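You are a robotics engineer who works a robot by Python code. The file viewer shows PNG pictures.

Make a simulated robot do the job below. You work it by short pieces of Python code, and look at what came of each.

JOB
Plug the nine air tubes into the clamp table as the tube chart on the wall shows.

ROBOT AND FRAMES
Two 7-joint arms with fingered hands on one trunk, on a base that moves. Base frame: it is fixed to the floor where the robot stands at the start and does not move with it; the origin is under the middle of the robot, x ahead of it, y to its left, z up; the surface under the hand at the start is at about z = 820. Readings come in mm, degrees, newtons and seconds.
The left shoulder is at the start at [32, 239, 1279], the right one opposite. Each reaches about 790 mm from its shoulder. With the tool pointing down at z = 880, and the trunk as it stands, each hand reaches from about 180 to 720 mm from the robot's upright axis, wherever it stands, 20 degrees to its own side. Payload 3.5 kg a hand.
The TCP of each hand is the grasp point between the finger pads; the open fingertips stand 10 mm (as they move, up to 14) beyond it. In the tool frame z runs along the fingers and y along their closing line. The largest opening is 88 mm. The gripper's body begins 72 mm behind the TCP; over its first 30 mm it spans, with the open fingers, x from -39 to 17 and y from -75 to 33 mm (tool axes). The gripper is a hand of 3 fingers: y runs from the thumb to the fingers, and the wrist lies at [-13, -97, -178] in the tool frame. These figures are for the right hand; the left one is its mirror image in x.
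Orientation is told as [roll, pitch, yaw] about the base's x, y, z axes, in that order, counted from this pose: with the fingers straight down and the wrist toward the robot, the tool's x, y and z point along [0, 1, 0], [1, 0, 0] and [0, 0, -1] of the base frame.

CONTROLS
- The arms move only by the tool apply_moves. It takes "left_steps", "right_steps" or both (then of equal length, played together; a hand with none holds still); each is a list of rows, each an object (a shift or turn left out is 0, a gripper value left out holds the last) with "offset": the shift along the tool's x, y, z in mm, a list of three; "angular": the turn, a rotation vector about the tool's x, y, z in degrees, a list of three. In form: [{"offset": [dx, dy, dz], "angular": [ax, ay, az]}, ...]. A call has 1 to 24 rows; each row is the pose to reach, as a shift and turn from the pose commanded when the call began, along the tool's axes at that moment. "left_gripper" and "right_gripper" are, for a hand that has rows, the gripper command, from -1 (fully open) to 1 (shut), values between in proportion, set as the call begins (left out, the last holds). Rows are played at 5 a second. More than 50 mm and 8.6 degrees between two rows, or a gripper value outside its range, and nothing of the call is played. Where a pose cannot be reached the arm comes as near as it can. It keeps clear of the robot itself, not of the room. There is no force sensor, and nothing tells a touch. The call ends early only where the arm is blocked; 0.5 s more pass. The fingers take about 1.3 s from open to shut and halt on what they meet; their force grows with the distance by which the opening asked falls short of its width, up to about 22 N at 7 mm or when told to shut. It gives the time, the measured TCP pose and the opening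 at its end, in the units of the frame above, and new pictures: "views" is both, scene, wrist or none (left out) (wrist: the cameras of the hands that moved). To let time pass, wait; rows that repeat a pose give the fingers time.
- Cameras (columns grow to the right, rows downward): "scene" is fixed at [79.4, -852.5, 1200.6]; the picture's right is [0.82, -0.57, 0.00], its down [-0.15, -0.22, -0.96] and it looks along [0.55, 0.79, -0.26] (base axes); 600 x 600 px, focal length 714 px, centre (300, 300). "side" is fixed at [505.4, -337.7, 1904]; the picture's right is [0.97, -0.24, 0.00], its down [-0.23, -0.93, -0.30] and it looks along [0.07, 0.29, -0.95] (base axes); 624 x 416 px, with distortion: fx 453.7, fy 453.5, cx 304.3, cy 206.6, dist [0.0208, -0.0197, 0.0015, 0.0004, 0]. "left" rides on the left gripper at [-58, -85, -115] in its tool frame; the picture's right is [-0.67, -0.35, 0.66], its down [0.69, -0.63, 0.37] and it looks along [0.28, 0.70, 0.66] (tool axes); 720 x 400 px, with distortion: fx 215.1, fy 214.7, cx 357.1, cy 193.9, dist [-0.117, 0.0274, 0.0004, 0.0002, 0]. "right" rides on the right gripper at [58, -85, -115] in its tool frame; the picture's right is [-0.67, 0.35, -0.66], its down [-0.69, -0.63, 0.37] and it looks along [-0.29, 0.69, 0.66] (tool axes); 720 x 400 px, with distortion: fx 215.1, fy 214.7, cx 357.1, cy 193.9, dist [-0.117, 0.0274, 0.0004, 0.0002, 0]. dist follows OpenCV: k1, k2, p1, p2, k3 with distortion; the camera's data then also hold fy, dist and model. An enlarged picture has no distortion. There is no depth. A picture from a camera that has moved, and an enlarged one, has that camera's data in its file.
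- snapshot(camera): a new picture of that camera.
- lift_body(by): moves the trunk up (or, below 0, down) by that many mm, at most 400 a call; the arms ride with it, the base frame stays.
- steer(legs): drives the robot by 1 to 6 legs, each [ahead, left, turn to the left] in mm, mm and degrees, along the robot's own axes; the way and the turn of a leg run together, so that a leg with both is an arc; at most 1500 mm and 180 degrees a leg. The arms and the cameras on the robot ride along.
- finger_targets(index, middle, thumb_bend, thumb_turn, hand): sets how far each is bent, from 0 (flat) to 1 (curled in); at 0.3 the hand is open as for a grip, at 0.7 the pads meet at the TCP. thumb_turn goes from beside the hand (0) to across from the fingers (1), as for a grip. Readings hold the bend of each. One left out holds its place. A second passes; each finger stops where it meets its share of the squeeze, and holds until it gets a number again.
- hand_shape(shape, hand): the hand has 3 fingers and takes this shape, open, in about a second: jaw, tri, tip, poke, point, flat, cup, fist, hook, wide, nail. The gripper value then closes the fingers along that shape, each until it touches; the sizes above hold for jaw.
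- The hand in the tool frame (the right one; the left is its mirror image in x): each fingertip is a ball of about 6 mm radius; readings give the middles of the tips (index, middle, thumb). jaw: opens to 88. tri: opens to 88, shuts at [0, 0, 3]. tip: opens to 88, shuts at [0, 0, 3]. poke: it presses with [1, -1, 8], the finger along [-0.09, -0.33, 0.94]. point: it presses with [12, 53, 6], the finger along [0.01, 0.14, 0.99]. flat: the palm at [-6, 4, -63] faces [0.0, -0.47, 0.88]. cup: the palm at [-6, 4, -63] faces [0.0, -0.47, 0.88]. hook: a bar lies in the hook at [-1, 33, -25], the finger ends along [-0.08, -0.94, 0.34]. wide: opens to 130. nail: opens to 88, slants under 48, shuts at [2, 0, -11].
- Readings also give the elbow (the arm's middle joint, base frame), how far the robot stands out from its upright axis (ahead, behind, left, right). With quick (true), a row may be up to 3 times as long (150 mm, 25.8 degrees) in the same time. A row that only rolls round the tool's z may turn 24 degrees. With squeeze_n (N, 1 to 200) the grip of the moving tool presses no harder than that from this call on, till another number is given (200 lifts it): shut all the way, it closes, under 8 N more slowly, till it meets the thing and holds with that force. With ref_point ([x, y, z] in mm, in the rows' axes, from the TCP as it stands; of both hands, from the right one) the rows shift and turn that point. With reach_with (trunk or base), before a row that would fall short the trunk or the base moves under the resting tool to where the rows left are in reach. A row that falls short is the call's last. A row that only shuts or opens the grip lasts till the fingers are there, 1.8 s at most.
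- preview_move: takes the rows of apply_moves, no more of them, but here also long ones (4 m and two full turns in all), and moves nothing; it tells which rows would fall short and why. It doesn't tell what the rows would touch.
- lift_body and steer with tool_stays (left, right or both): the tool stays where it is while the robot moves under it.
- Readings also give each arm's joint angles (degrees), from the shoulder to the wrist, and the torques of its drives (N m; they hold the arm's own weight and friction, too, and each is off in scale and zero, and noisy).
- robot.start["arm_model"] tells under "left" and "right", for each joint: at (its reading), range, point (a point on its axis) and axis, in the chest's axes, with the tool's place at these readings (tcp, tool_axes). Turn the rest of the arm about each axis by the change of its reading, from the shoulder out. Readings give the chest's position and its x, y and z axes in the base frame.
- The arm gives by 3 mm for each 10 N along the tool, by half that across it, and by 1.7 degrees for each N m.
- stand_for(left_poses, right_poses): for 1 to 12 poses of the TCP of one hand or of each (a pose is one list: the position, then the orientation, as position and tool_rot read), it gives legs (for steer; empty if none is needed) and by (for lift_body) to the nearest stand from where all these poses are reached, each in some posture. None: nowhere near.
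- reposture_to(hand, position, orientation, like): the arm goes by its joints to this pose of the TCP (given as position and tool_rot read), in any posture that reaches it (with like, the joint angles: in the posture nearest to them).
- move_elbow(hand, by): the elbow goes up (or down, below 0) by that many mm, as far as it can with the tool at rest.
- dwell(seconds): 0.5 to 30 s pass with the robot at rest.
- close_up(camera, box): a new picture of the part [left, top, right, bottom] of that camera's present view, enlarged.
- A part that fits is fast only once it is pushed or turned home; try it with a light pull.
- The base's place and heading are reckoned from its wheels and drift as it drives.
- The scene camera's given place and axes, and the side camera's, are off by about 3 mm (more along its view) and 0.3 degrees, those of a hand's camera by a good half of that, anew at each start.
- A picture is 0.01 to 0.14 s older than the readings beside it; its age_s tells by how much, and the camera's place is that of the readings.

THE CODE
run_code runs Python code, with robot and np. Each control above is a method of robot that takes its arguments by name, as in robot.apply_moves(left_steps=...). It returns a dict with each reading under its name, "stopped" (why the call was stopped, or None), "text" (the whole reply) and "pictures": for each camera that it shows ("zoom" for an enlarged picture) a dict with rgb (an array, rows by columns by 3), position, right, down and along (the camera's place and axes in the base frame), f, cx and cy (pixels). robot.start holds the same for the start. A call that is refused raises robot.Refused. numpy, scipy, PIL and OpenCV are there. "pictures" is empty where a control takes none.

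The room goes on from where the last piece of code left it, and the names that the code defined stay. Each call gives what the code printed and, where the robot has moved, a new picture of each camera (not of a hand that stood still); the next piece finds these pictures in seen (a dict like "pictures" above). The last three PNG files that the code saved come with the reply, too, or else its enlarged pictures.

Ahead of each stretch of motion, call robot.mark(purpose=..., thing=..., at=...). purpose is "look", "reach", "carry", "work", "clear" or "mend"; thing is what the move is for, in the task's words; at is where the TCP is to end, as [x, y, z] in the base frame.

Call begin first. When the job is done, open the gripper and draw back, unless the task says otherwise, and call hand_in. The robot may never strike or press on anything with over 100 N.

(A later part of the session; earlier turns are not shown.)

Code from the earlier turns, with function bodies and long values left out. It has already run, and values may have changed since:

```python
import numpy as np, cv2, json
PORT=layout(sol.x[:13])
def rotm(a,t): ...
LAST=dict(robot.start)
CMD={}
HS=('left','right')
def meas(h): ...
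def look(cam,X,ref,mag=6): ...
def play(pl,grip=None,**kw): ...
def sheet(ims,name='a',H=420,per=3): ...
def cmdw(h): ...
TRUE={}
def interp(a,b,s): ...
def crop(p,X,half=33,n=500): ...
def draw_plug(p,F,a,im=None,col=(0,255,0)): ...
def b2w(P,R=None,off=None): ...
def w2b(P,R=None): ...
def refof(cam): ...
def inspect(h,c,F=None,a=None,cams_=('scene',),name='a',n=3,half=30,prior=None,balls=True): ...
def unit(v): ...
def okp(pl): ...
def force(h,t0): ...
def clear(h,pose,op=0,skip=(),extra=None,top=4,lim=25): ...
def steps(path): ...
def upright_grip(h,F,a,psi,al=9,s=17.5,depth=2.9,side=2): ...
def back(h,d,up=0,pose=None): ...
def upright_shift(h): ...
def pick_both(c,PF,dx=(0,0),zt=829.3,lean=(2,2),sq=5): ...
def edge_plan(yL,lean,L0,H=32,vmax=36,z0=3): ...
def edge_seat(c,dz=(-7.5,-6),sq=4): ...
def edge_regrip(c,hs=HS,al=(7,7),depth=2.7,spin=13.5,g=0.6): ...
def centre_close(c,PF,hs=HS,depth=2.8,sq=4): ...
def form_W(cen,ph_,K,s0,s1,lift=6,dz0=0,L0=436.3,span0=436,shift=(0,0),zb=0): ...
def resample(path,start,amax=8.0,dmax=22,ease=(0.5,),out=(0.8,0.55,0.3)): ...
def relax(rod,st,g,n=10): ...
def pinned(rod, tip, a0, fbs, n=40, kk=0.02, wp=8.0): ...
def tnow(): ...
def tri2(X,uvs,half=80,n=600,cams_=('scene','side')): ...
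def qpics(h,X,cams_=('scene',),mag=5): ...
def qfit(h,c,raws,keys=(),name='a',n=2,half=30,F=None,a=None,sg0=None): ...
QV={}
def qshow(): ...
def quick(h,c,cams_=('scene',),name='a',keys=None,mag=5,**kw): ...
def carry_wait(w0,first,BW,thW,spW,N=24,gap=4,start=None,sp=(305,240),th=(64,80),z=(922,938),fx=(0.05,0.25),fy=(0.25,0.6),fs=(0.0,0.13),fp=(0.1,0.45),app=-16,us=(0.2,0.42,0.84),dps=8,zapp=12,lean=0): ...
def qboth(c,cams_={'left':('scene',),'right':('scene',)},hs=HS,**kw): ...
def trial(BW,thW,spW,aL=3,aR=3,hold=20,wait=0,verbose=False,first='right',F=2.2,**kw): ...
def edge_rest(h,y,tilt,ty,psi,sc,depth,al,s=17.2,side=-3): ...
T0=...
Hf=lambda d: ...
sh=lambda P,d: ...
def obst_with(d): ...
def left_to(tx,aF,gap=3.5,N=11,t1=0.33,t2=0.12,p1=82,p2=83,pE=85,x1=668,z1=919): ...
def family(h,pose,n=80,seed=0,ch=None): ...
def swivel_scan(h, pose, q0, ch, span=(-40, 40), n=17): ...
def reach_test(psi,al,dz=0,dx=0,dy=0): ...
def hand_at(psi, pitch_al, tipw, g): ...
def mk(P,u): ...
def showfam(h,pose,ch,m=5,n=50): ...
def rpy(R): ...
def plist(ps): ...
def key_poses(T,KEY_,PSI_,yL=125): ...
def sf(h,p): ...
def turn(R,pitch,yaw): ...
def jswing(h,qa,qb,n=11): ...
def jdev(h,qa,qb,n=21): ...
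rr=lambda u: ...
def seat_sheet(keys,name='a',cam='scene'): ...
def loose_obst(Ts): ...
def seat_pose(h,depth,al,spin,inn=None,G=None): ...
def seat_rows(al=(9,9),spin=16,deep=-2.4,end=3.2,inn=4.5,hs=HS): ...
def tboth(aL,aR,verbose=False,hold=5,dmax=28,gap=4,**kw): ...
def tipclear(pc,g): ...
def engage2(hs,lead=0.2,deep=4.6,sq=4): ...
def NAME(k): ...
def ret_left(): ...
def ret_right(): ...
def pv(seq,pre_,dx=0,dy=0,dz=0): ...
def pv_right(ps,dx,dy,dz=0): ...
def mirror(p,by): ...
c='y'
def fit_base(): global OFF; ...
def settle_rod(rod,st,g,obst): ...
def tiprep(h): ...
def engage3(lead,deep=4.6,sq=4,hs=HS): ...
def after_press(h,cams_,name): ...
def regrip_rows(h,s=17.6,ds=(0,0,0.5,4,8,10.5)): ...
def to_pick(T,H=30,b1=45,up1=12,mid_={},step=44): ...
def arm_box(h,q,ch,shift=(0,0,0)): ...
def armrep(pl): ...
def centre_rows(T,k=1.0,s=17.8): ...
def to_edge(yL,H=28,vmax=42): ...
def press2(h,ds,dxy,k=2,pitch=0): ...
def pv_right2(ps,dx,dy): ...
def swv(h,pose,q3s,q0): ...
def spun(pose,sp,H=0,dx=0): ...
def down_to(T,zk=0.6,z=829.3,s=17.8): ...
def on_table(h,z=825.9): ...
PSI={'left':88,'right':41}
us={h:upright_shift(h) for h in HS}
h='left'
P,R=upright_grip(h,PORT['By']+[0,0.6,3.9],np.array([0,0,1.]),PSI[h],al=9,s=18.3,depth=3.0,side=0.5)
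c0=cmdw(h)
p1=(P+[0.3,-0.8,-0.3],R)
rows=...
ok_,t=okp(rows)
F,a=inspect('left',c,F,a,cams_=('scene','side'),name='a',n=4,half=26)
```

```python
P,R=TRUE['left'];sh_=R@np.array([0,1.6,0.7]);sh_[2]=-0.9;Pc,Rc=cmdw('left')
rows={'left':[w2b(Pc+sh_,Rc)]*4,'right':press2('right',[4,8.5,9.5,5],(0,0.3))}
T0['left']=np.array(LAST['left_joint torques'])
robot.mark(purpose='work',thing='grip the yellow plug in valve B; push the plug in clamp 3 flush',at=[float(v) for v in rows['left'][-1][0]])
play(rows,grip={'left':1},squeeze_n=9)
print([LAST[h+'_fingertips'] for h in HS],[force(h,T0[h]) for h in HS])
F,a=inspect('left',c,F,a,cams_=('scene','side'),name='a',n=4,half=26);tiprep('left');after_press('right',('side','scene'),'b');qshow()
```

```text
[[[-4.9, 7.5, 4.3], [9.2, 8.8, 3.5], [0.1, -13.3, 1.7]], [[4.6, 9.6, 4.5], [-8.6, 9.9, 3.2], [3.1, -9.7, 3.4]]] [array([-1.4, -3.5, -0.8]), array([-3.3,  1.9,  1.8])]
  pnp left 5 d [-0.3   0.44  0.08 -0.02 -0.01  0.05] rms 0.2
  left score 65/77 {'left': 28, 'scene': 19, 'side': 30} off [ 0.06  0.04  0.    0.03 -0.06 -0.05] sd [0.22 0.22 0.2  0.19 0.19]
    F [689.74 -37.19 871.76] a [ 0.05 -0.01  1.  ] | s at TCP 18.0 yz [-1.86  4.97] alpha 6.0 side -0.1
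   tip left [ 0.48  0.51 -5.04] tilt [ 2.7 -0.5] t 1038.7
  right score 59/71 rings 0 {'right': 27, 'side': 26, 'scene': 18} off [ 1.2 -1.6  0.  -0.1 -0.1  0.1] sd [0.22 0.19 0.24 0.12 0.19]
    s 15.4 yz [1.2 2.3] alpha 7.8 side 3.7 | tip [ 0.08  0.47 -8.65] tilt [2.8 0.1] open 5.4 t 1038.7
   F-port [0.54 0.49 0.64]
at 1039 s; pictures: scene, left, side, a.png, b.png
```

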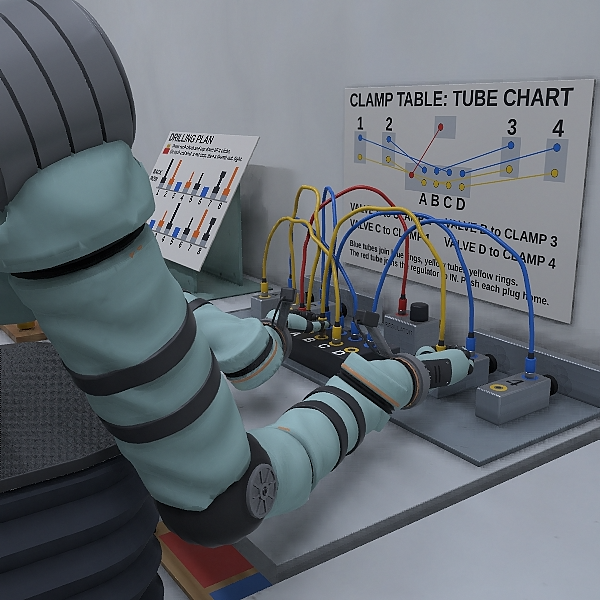

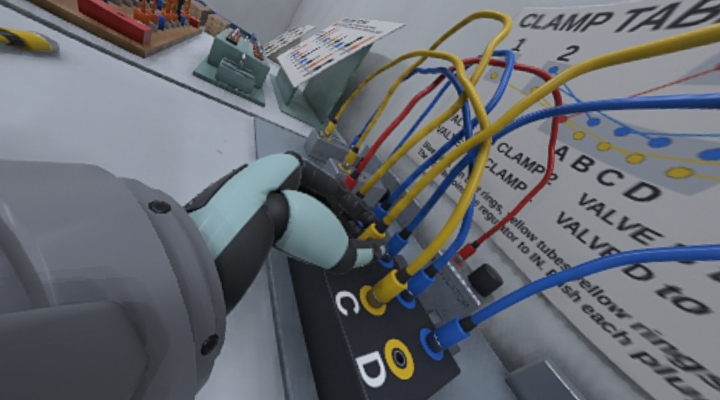

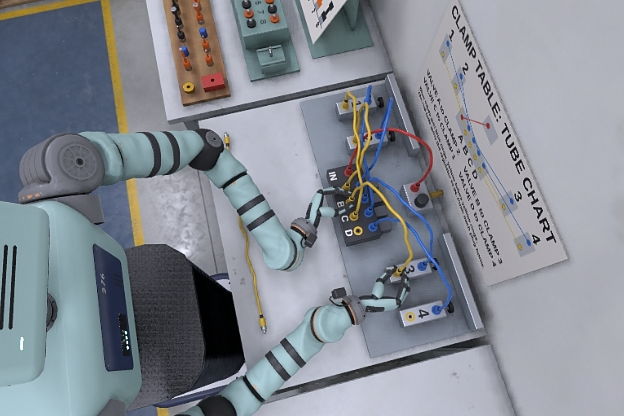

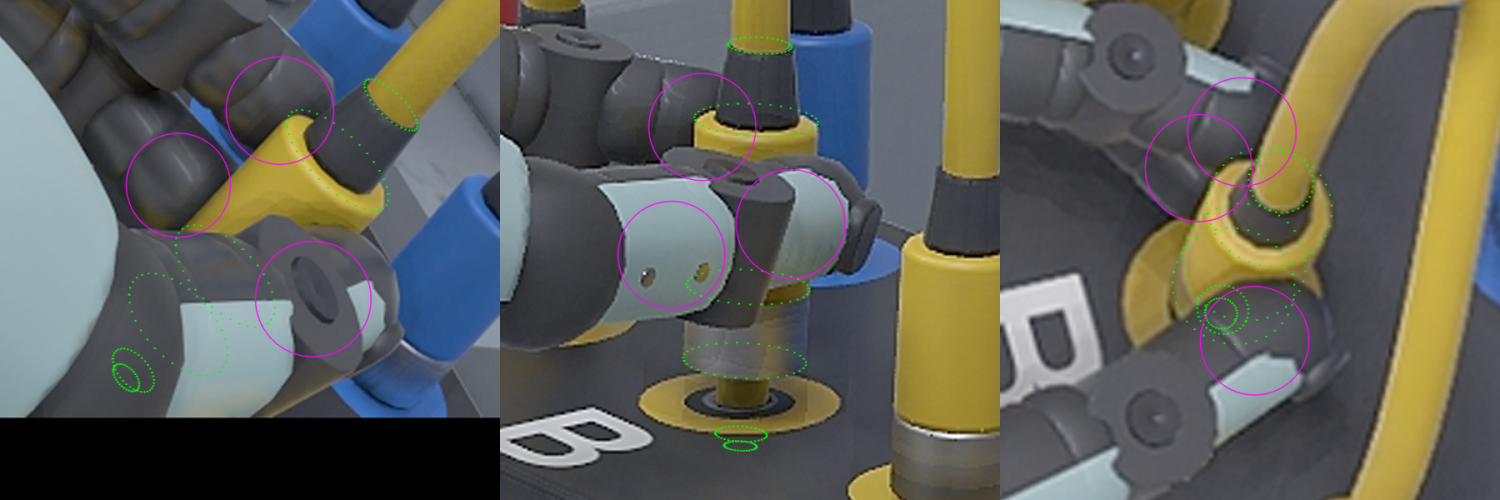

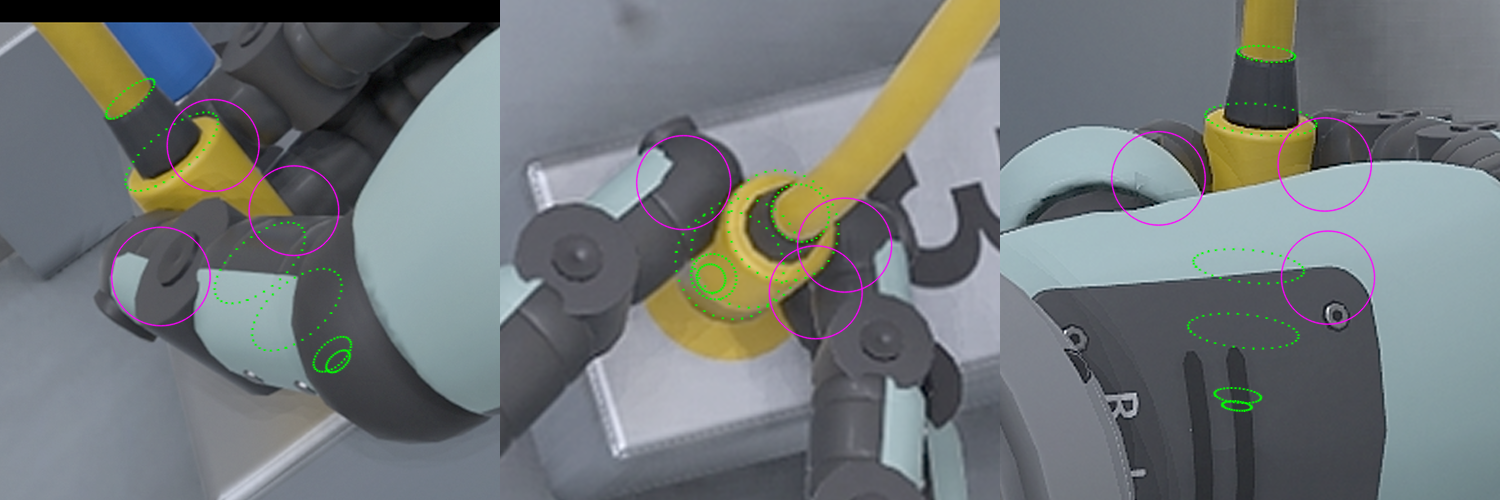

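```python
Pc,Rc=cmdw('left');sh_=np.array([2.1,-0.4,0])
rows={'left':[w2b(Pc,Rc),w2b(Pc+sh_,Rc),w2b(Pc+sh_,Rc)],'right':[w2b(*back('right',d,u)) for d,u in ((0,0),(0.5,1),(1,2))]}
robot.mark(purpose='mend',thing='centre the grip on the yellow plug in valve B',at=[float(v) for v in rows['left'][-1][0]])
play(rows,grip={'left':0.57,'right':0.54})
print([LAST[h+'_fingertips'] for h in HS])
F,a=inspect('left',c,F,a,cams_=('scene','side'),name='a',n=4,half=26);tiprep('left');after_press('right',('side','scene'),'b');qshow()
```

```text
[[[-4.5, 16.1, 4.6], [9.1, 14.4, 3.6], [0.3, -16.4, 3.0]], [[4.8, 16.4, 2.9], [-8.7, 16.3, 3.0], [-0.2, -16.8, 3.0]]]
  pnp left 5 d [-2.01  1.4  -0.58 -0.03  0.    0.08] rms 0.22
  left score 66/86 {'left': 33, 'scene': 20, 'side': 33} off [ 0.1   0.02  0.03  0.06 -0.1  -0.07] sd [0.2  0.2  0.2  0.15 0.17]
    F [689.78 -37.02 871.76] a [ 0.04 -0.01  1.  ] | s at TCP 18.3 yz [-0.19  4.46] alpha 6.6 side 0.0
   tip left [ 0.59  0.64 -5.04] tilt [ 2.3 -0.3] t 1040.7
  right score 62/77 rings 0 {'right': 35, 'side': 19, 'scene': 23} off [ 0.2 -0.8  0.  -0.  -0.   0. ] sd [0.23 0.2  0.24 0.12 0.24]
    s 17.0 yz [0.7 3.9] alpha 7.7 side 2.7 | tip [ 0.34  0.38 -8.7 ] tilt [2.2 0.8] open 20.4 t 1040.7
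   F-port [0.69 0.5  0.6 ]
at 1041 s; pictures: scene, right, left, side, a.png, b.png
```

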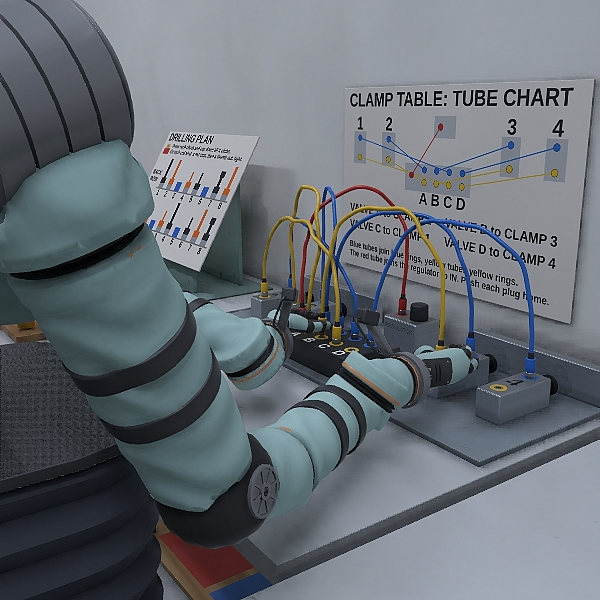

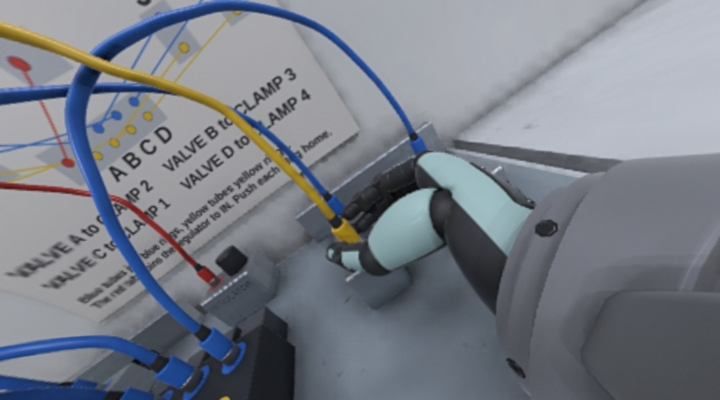

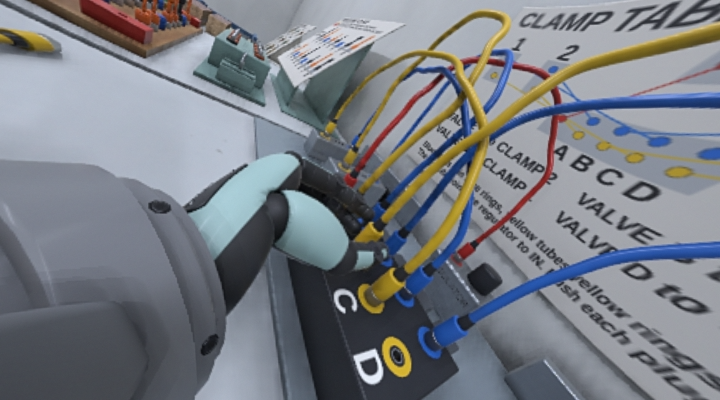

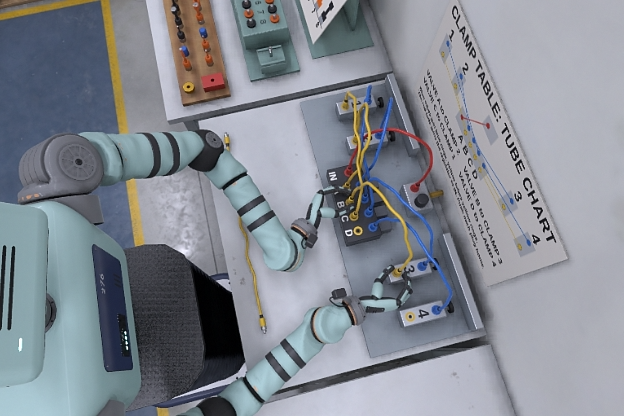

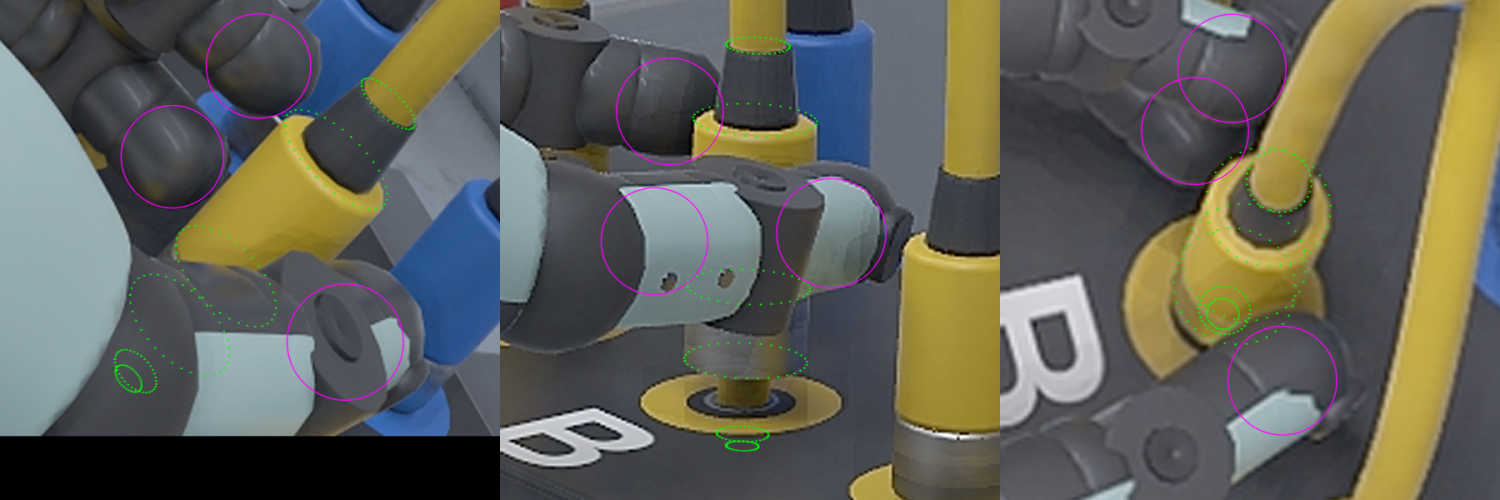

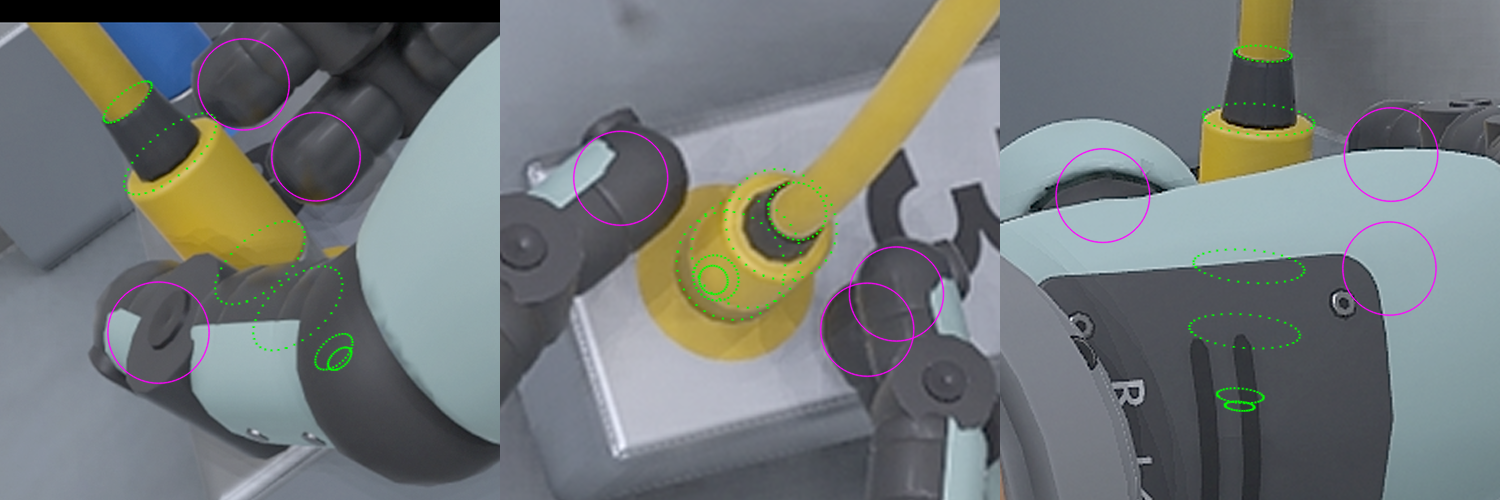

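```python
Pc,Rc=cmdw('left');play({'left':[w2b(Pc+[2.0,-0.2,0],Rc)]})
r_=qboth(c,{'left':('scene','side')},hs=('left',));QV.clear()
dep=r_['left']['depth'];print('depth',dep)
if 1.6<dep<3.5:
    Pc,Rc=cmdw('left');T0['left']=np.array(LAST['left_joint torques'])
    rows={'left':[w2b(Pc+[dx,dy,-d],Rc) for d,dx,dy in ((0,0,0),(0.3,0,0),(1.2,0,0),(5.5,0.4,-0.3),(10,0.9,-0.6),(13.5,1.2,-0.8),(15.5,1.3,-0.8))]}
    robot.mark(purpose='work',thing='push the yellow plug home in valve B',at=[float(v) for v in rows['left'][-1][0]])
    play(rows,grip={'left':1},squeeze_n=20);print(LAST['left_fingertips'],force('left',T0['left']))
    after_press('left',('scene','side'),'a');qshow()
```

```text
left score 62/88 rings 0 {'left': 33, 'scene': 21, 'side': 34} off [ 1.3  1.5 -0.   0.  -0.1 -0.1] sd [0.2  0.23 0.25 0.15 0.15]
    s 18.3 yz [-0.   3.8] alpha 6.6 side 0.1 | tip [ 0.61  0.53 -5.01] tilt [ 2.2 -0.3] open 17.0 t 1041.1
depth 3.8339575477726138
at 1041 s; pictures: scene, side, 7858_zoom.png, 7859_zoom.png, 7860_zoom.png
```

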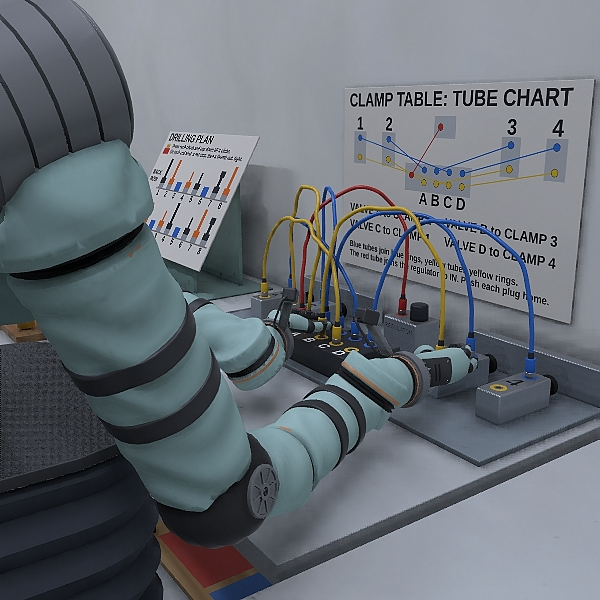

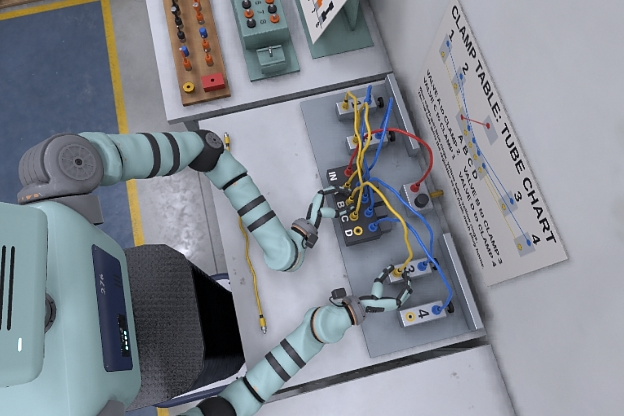

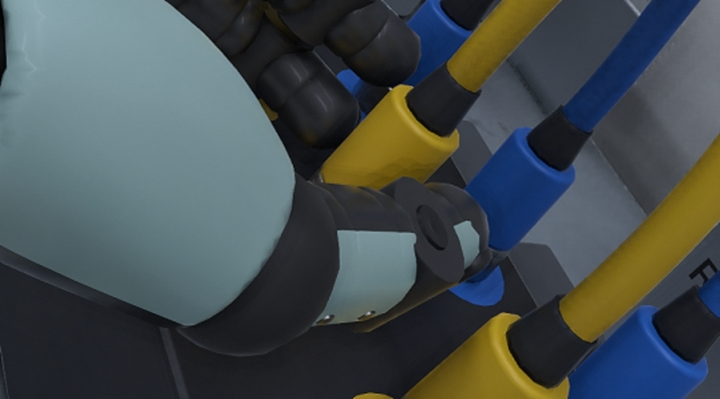

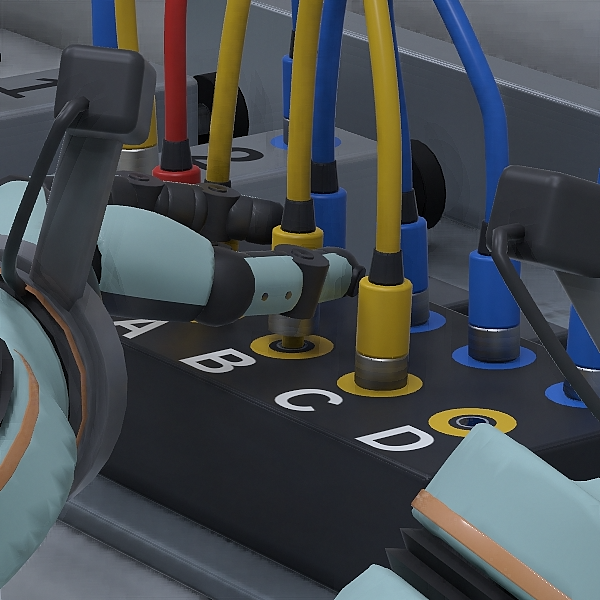

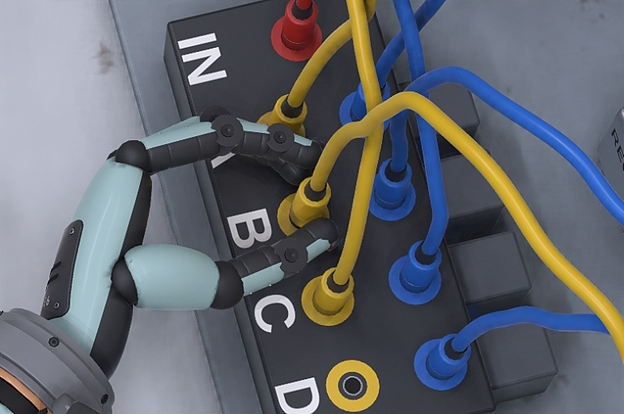

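```python
P,R=TRUE['left'];print(cmdw('left')[0].round(1),b2w(*meas('left'))[0].round(1),P.round(1),LAST['left_fingertips'],force('left',T0['left']).round(1),clear('left',(P,R),op=3.5,lim=9))
ims=[]
p=look('side',PORT['Ay']+[0,-8,18],refof('side'),6)[1];q=crop(p,PORT['Ay']+[-5,-12,18],32,640);ims.append(draw_plug(q,PORT['Ay'],np.array([0,0,1.])))
p=look('scene',PORT['Ay']+[0,-8,18],refof('scene'),6)[1];q=crop(p,PORT['Ay']+[0,-8,18],30,640);ims.append(draw_plug(q,PORT['Ay'],np.array([0,0,1.])))
p=look('left',PORT['Ay']+[0,-8,25],refof('left'),4)[1];q=crop(p,PORT['Ay']+[0,-8,22],40,640);ims.append(draw_plug(q,PORT['Ay'],np.array([0,0,1.])))
sheet(ims,'a',H=560)
```

```text
[691.  -36.  889.2] [687.1 -37.6 890.3] [686.7 -37.1 890.7] [[-4.5, 16.1, 4.6], [9.1, 14.4, 3.6], [0.3, -16.4, 3.0]] [ 4.2  0.2 -0.6] [(3.9, 'thumb', 'plug Cy'), (4.9, 'middle', 'plug Ay'), (8.1, 'middle', 'valve')]
at 1041 s; pictures: a.png
```

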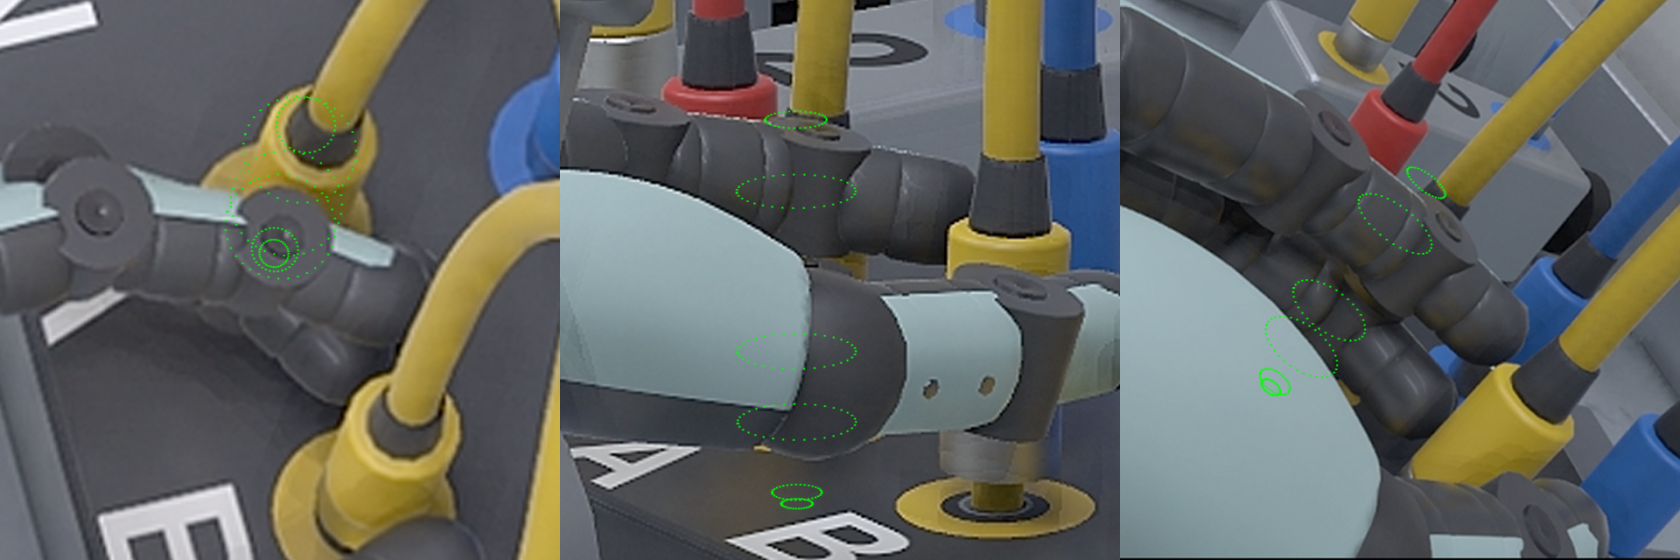

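```python
Pc,Rc=cmdw('left');Rz=rotm([0,0,1],np.radians(3));G=Pc+Rc@[0,0,3.];P2=G+Rz@(Pc-G)+[-2.0,-0.5,0]
robot.mark(purpose='mend',thing='centre the grip on the yellow plug in valve B',at=[float(v) for v in w2b(P2)])
play({'left':[w2b(P2,Rz@Rc)]*2},grip={'left':1},squeeze_n=4);PSI['left']=91
print(LAST['left_fingertips'],force('left',T0['left']).round(1))
F,a=inspect('left',c,F,a,cams_=('scene','side'),name='a',n=4,half=26);tiprep('left');print(cmdw('left')[0].round(1),b2w(*meas('left'))[0].round(1),TRUE['left'][0].round(1))
```

```text
[[-4.8, 6.1, 5.1], [8.9, 8.5, 4.4], [-0.2, -15.2, 4.2]] [-1.3 -3.7 -0.4]
  pnp left 4 d [-0.1   0.6   0.06  0.01 -0.01  0.03] rms 0.13
  left score 61/74 {'left': 28, 'scene': 20, 'side': 26} off [ 0.06  0.04  0.    0.02 -0.07 -0.05] sd [0.21 0.22 0.2  0.17 0.19]
    F [689.1  -37.86 871.9 ] a [ 0.02 -0.06  1.  ] | s at TCP 18.2 yz [-3.54  1.72] alpha 7.6 side -3.3
   tip left [ 0.05  0.33 -4.88] tilt [ 1.4 -3.6] t 1042.0
[689.  -36.7 889.2] [687.9 -36.1 890.3] [687.8 -35.5 890.4]
at 1042 s; pictures: scene, left, side, a.png
```

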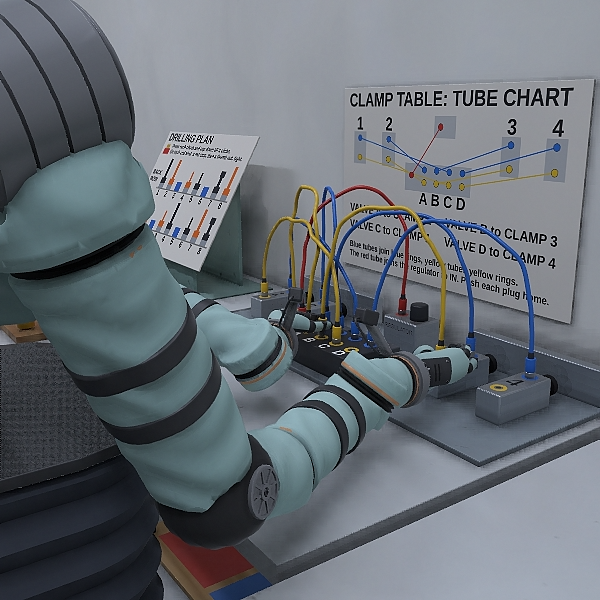

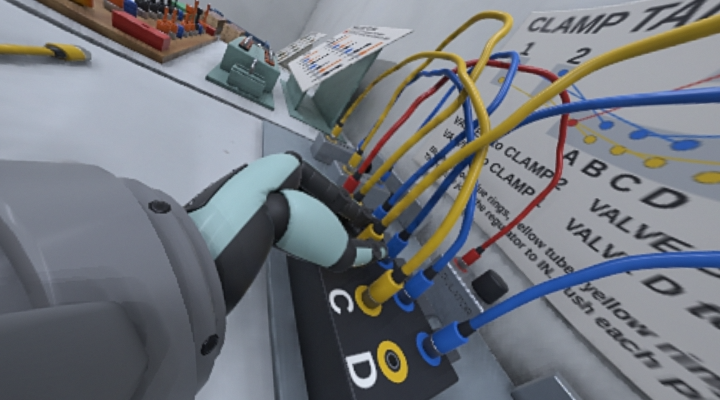

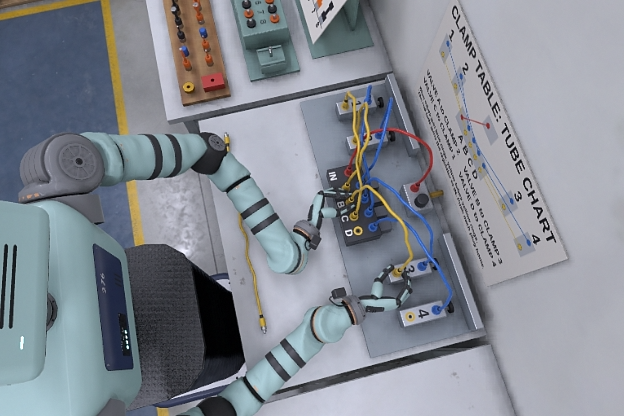

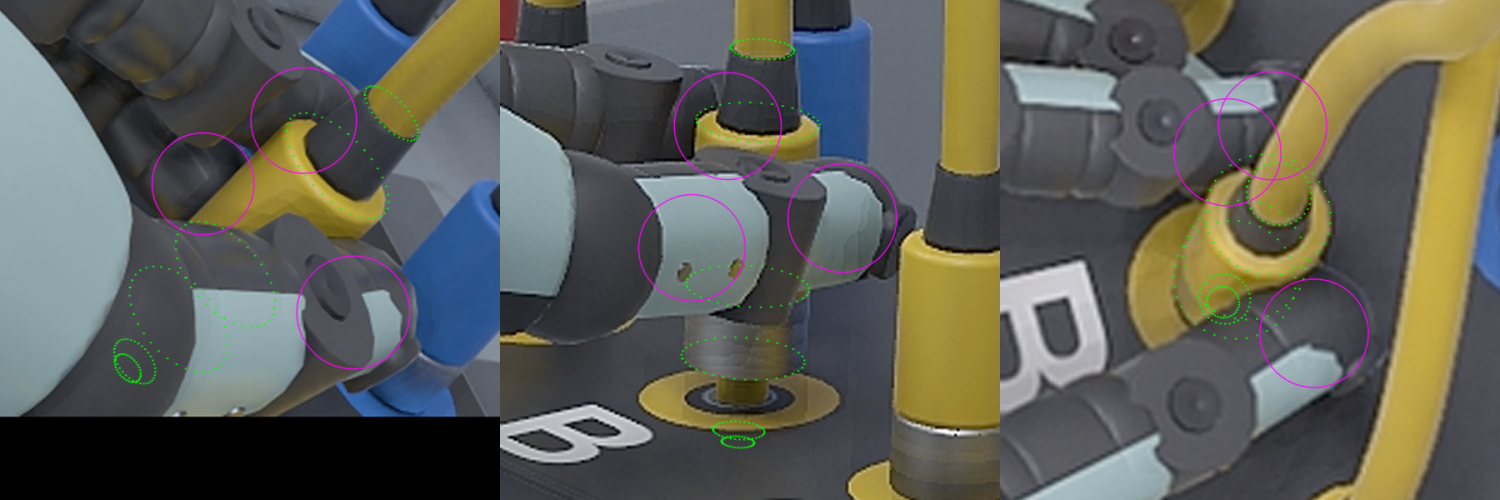

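```python
Pc,Rc=cmdw('left');T0['left']=np.array(LAST['left_joint torques'])
rows={'left':[w2b(Pc+[dx,dy,-d],Rc) for d,dx,dy in ((0.3,-0.2,0.2),(1.4,-0.2,0.3),(6,0,0.3),(10.5,0.2,0.2),(13.5,0.3,0.2),(15,0.4,0.2))]}
robot.mark(purpose='work',thing='push the yellow plug home in valve B',at=[float(v) for v in rows['left'][-1][0]])
play(rows,grip={'left':1},squeeze_n=20);print(LAST['left_fingertips'],force('left',T0['left']))
F,a=inspect('left',c,PORT['By']+[0,0,1.5],np.array([0,0,1.]),cams_=('scene','side'),name='a',n=4,half=26);tiprep('left');print(F-PORT['By'],cmdw('left')[0].round(1),TRUE['left'][0].round(1))
```

```text
[[-6.8, 6.9, 3.8], [7.4, 9.1, 2.4], [-3.1, -10.2, 2.1]] [ -1.5   1.3 -16.7]
  pnp left 4 d [-0.98  0.63  0.08 -0.   -0.02  0.03] rms 0.19
  left score 59/70 {'left': 28, 'scene': 21, 'side': 21} off [ 0.11  0.03  0.    0.06 -0.1  -0.06] sd [0.26 0.28 0.21 0.32 0.32]
    F [688.82 -37.59 867.3 ] a [-0.  0.  1.] | s at TCP 14.0 yz [-0.75 -0.26] alpha 8.6 side 0.7
   tip left [ 0.02 -0.02 -9.5 ] tilt [-0.1  0.3] t 1043.7
[-0.    0.02 -0.2 ] [689.4 -36.5 874.2] [689.  -36.8 881.2]
at 1044 s; pictures: scene, left, side, a.png
```

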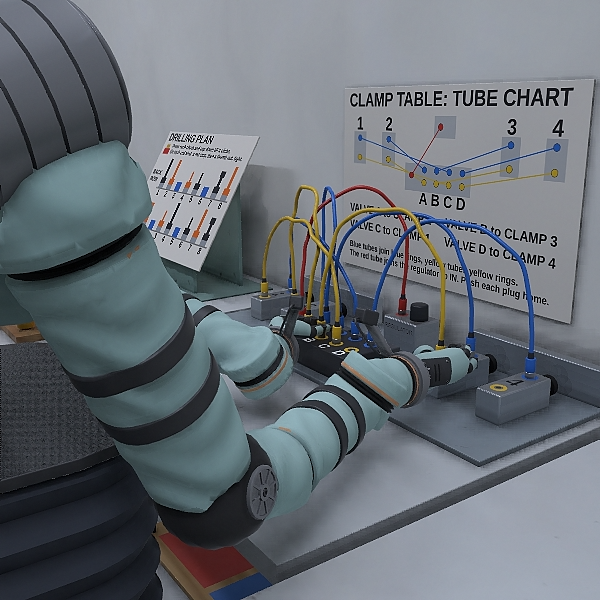

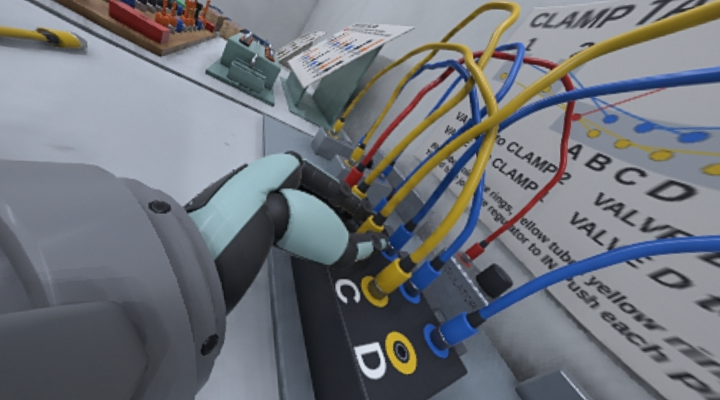

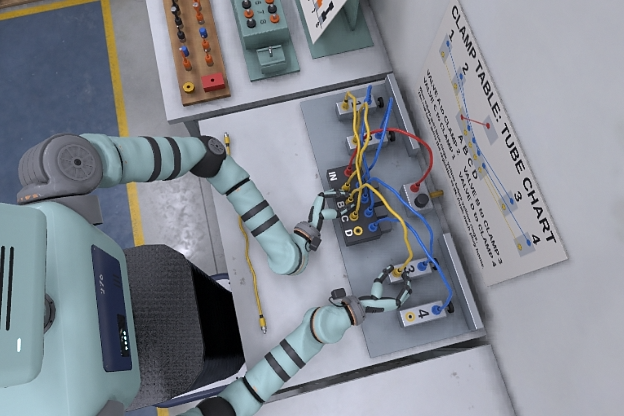

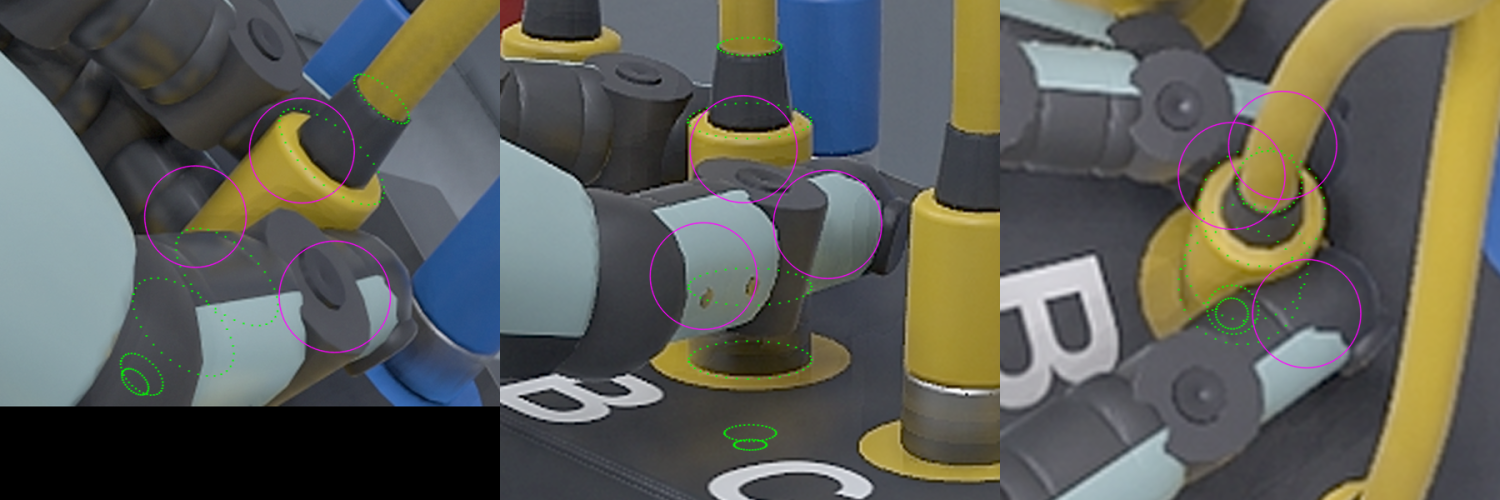

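```python
rows={'left':press2('left',[-7,-11.5,-14],(-1.0,0))}
robot.mark(purpose='work',thing='light pull to check the yellow plug in valve B',at=[float(v) for v in rows['left'][-1][0]])
play(rows,squeeze_n=12);print(LAST['left_fingertips'],force('left',T0['left']))
F,a=inspect('left',c,F,a,cams_=('scene','side'),name='a',n=4,half=26);tiprep('left');print(F-PORT['By'],cmdw('left')[0].round(1),TRUE['left'][0].round(1))
```

```text
[[-4.3, 3.4, 3.4], [10.0, 9.2, 2.8], [2.4, -9.4, 1.4]] [-4.3  2.  -5.1]
  pnp left 4 d [-0.74  0.86  0.21 -0.01  0.02  0.06] rms 0.35
  left score 42/56 {'left': 23, 'scene': 9, 'side': 24} off [ 0.14  0.13  0.01  0.01 -0.19 -0.12] sd [0.24 0.3  0.23 0.33 0.26]
    F [687.9  -37.9  867.86] a [-0.1   0.07  0.99] | s at TCP 23.1 yz [ 0.18 -3.97] alpha 14.3 side 4.3
   tip left [ 0.01 -0.91 -8.88] tilt [-5.7  3.8] t 1044.8
[-0.92 -0.29  0.36] [688.4 -36.5 888.2] [689.5 -36.5 890.2]
at 1045 s; pictures: scene, left, side, a.png
```

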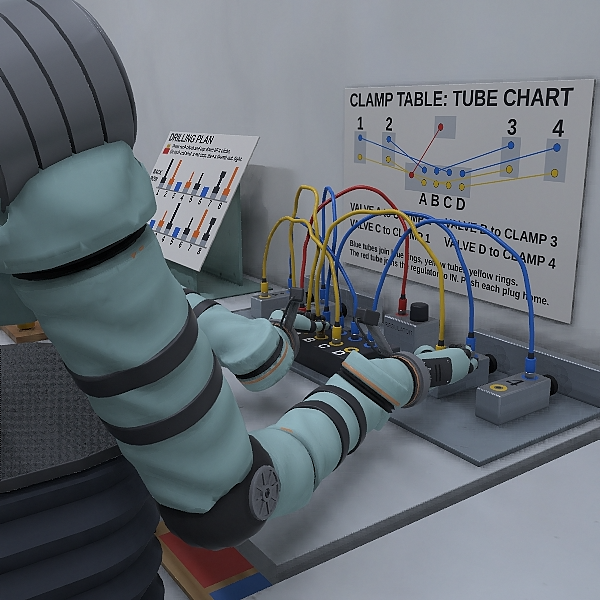

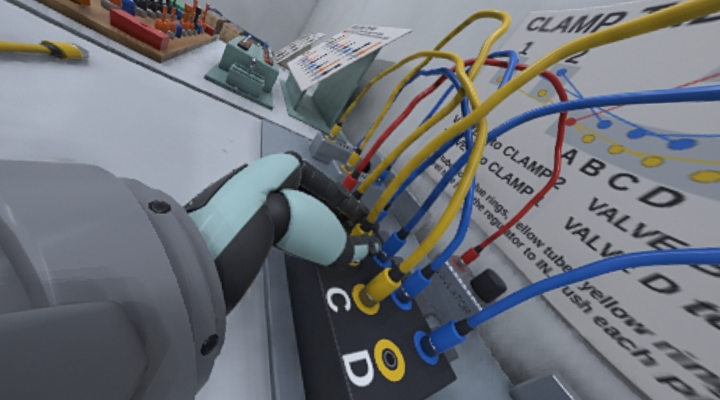

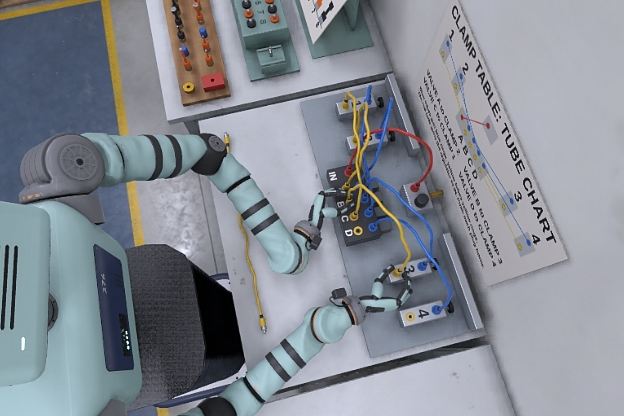

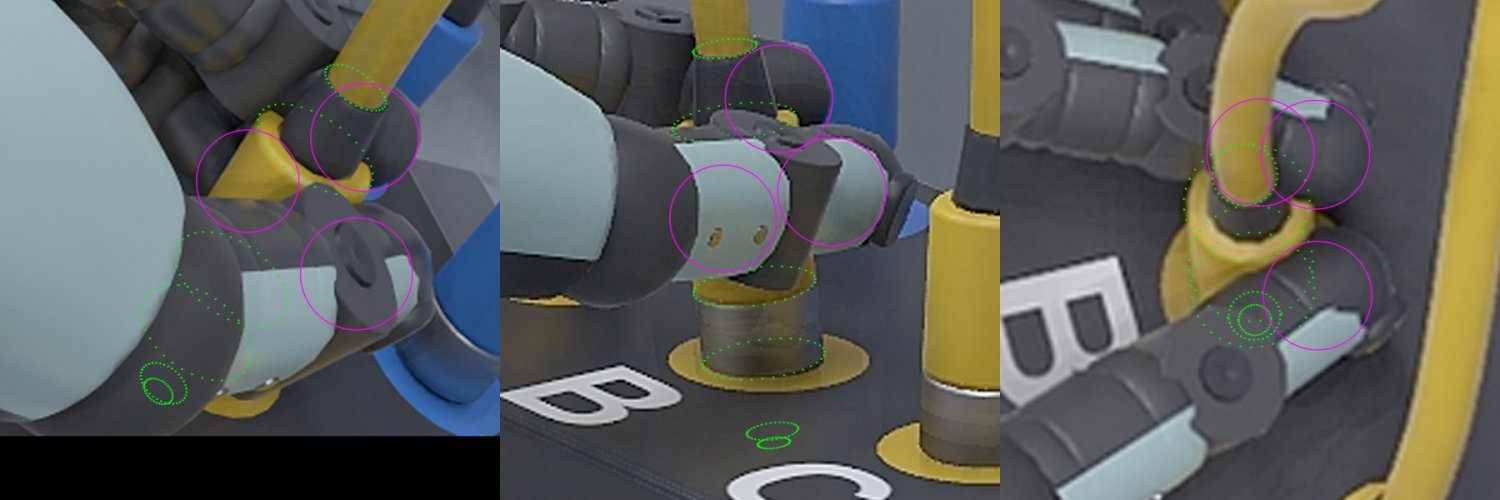

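```python
Pc,Rc=cmdw('left')
rows={'left':[w2b(Pc+d,Rc) for d in ([0,-0.5,0.5],[0,-1,0.5],[-2.5,-1.2,-1.5],[-3.6,-1.2,-3.5])]}
robot.mark(purpose='clear',thing='yellow plug in valve B',at=[float(v) for v in rows['left'][-1][0]])
play(rows,grip={'left':0.58});print(LAST['left_fingertips'],force('left',T0['left']))
F,a=inspect('left',c,PORT['By']+[0,0,0.2],unit(np.array([-0.05,0.03,1])),cams_=('scene','side'),name='a',n=4,half=26);tiprep('left');print(F-PORT['By'],cmdw('left')[0].round(1),TRUE['left'][0].round(1))
```

```text
[[-4.6, 16.0, 2.3], [9.1, 15.2, 3.4], [0.4, -15.5, 2.0]] [-2.1  0.6  0.9]
  pnp left 4 d [ 0.18  1.23  0.27 -0.02  0.03  0.01] rms 0.29
  left score 62/77 {'left': 35, 'scene': 22, 'side': 20} off [ 0.15  0.01 -0.    0.1  -0.12 -0.08] sd [0.21 0.23 0.21 0.23 0.2 ]
    F [688.68 -37.15 868.2 ] a [-0.09  0.02  1.  ] | s at TCP 18.2 yz [0.96 3.43] alpha 13.8 side 2.0
   tip left [ 0.65  0.23 -8.57] tilt [-4.9  1.4] t 1046.5
[-0.14  0.46  0.69] [684.8 -37.7 884.7] [683.8 -37.7 886.8]
at 1046 s; pictures: scene, left, side, a.png
```

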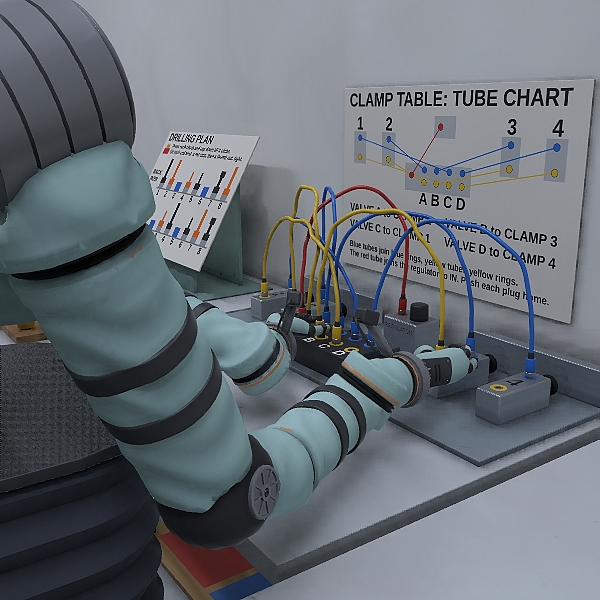

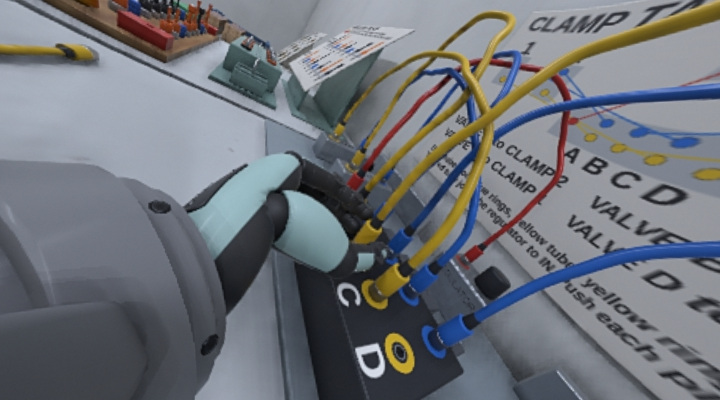

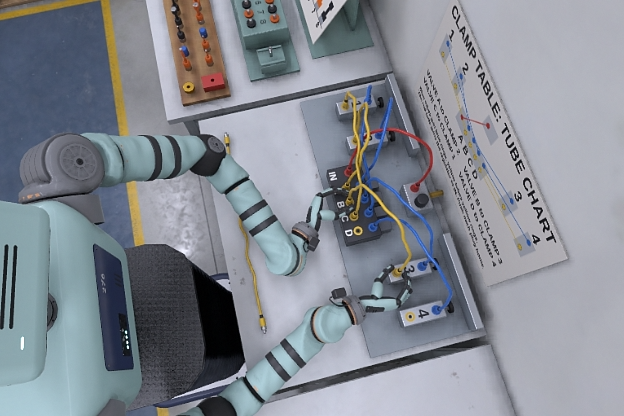

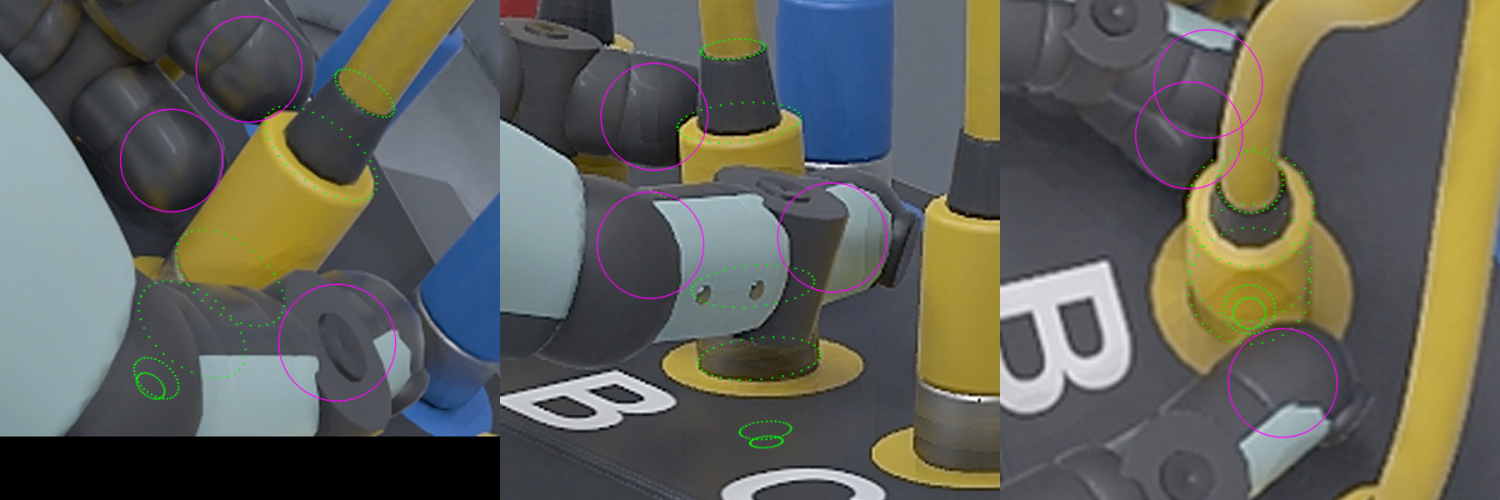

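```python
Pc,Rc=cmdw('left');T0['left']=np.array(LAST['left_joint torques'])
rows={'left':[w2b(Pc+[dx,0,-d],Rc) for d,dx in ((0,0),(0.3,0.6),(3,1.6),(7,2.2),(7.5,2.2),(2,1.8))]}
robot.mark(purpose='work',thing='push the yellow plug upright and flush in valve B',at=[float(v) for v in rows['left'][-1][0]])
play(rows,grip={'left':1},squeeze_n=12);print(LAST['left_fingertips'],force('left',T0['left']))
F,a=inspect('left',c,PORT['By']+[0,0,0.2],unit(np.array([-0.02,0.0,1])),cams_=('scene','side'),name='a',n=4,half=26);tiprep('left');print(F-PORT['By'],cmdw('left')[0].round(1),TRUE['left'][0].round(1))
```

```text
[[-5.5, 10.3, 3.3], [8.9, 10.3, 2.3], [-1.2, -9.4, 1.5]] [ 3.  -0.5 -3.2]
  pnp left 5 d [-0.54  1.34 -1.06  0.01  0.   -0.06] rms 0.23
  left score 60/72 {'left': 28, 'scene': 20, 'side': 24} off [ 0.06 -0.01  0.04  0.05 -0.08 -0.04] sd [0.25 0.28 0.21 0.31 0.31]
    F [688.98 -37.35 867.63] a [-0.01  0.01  1.  ] | s at TCP 16.3 yz [0.16 3.36] alpha 9.4 side 1.0
   tip left [ 0.24  0.15 -9.18] tilt [-0.5  0.7] t 1048.5
[0.16 0.26 0.12] [686.6 -37.7 882.7] [685.5 -37.4 884.4]
at 1049 s; pictures: scene, left, side, a.png
```

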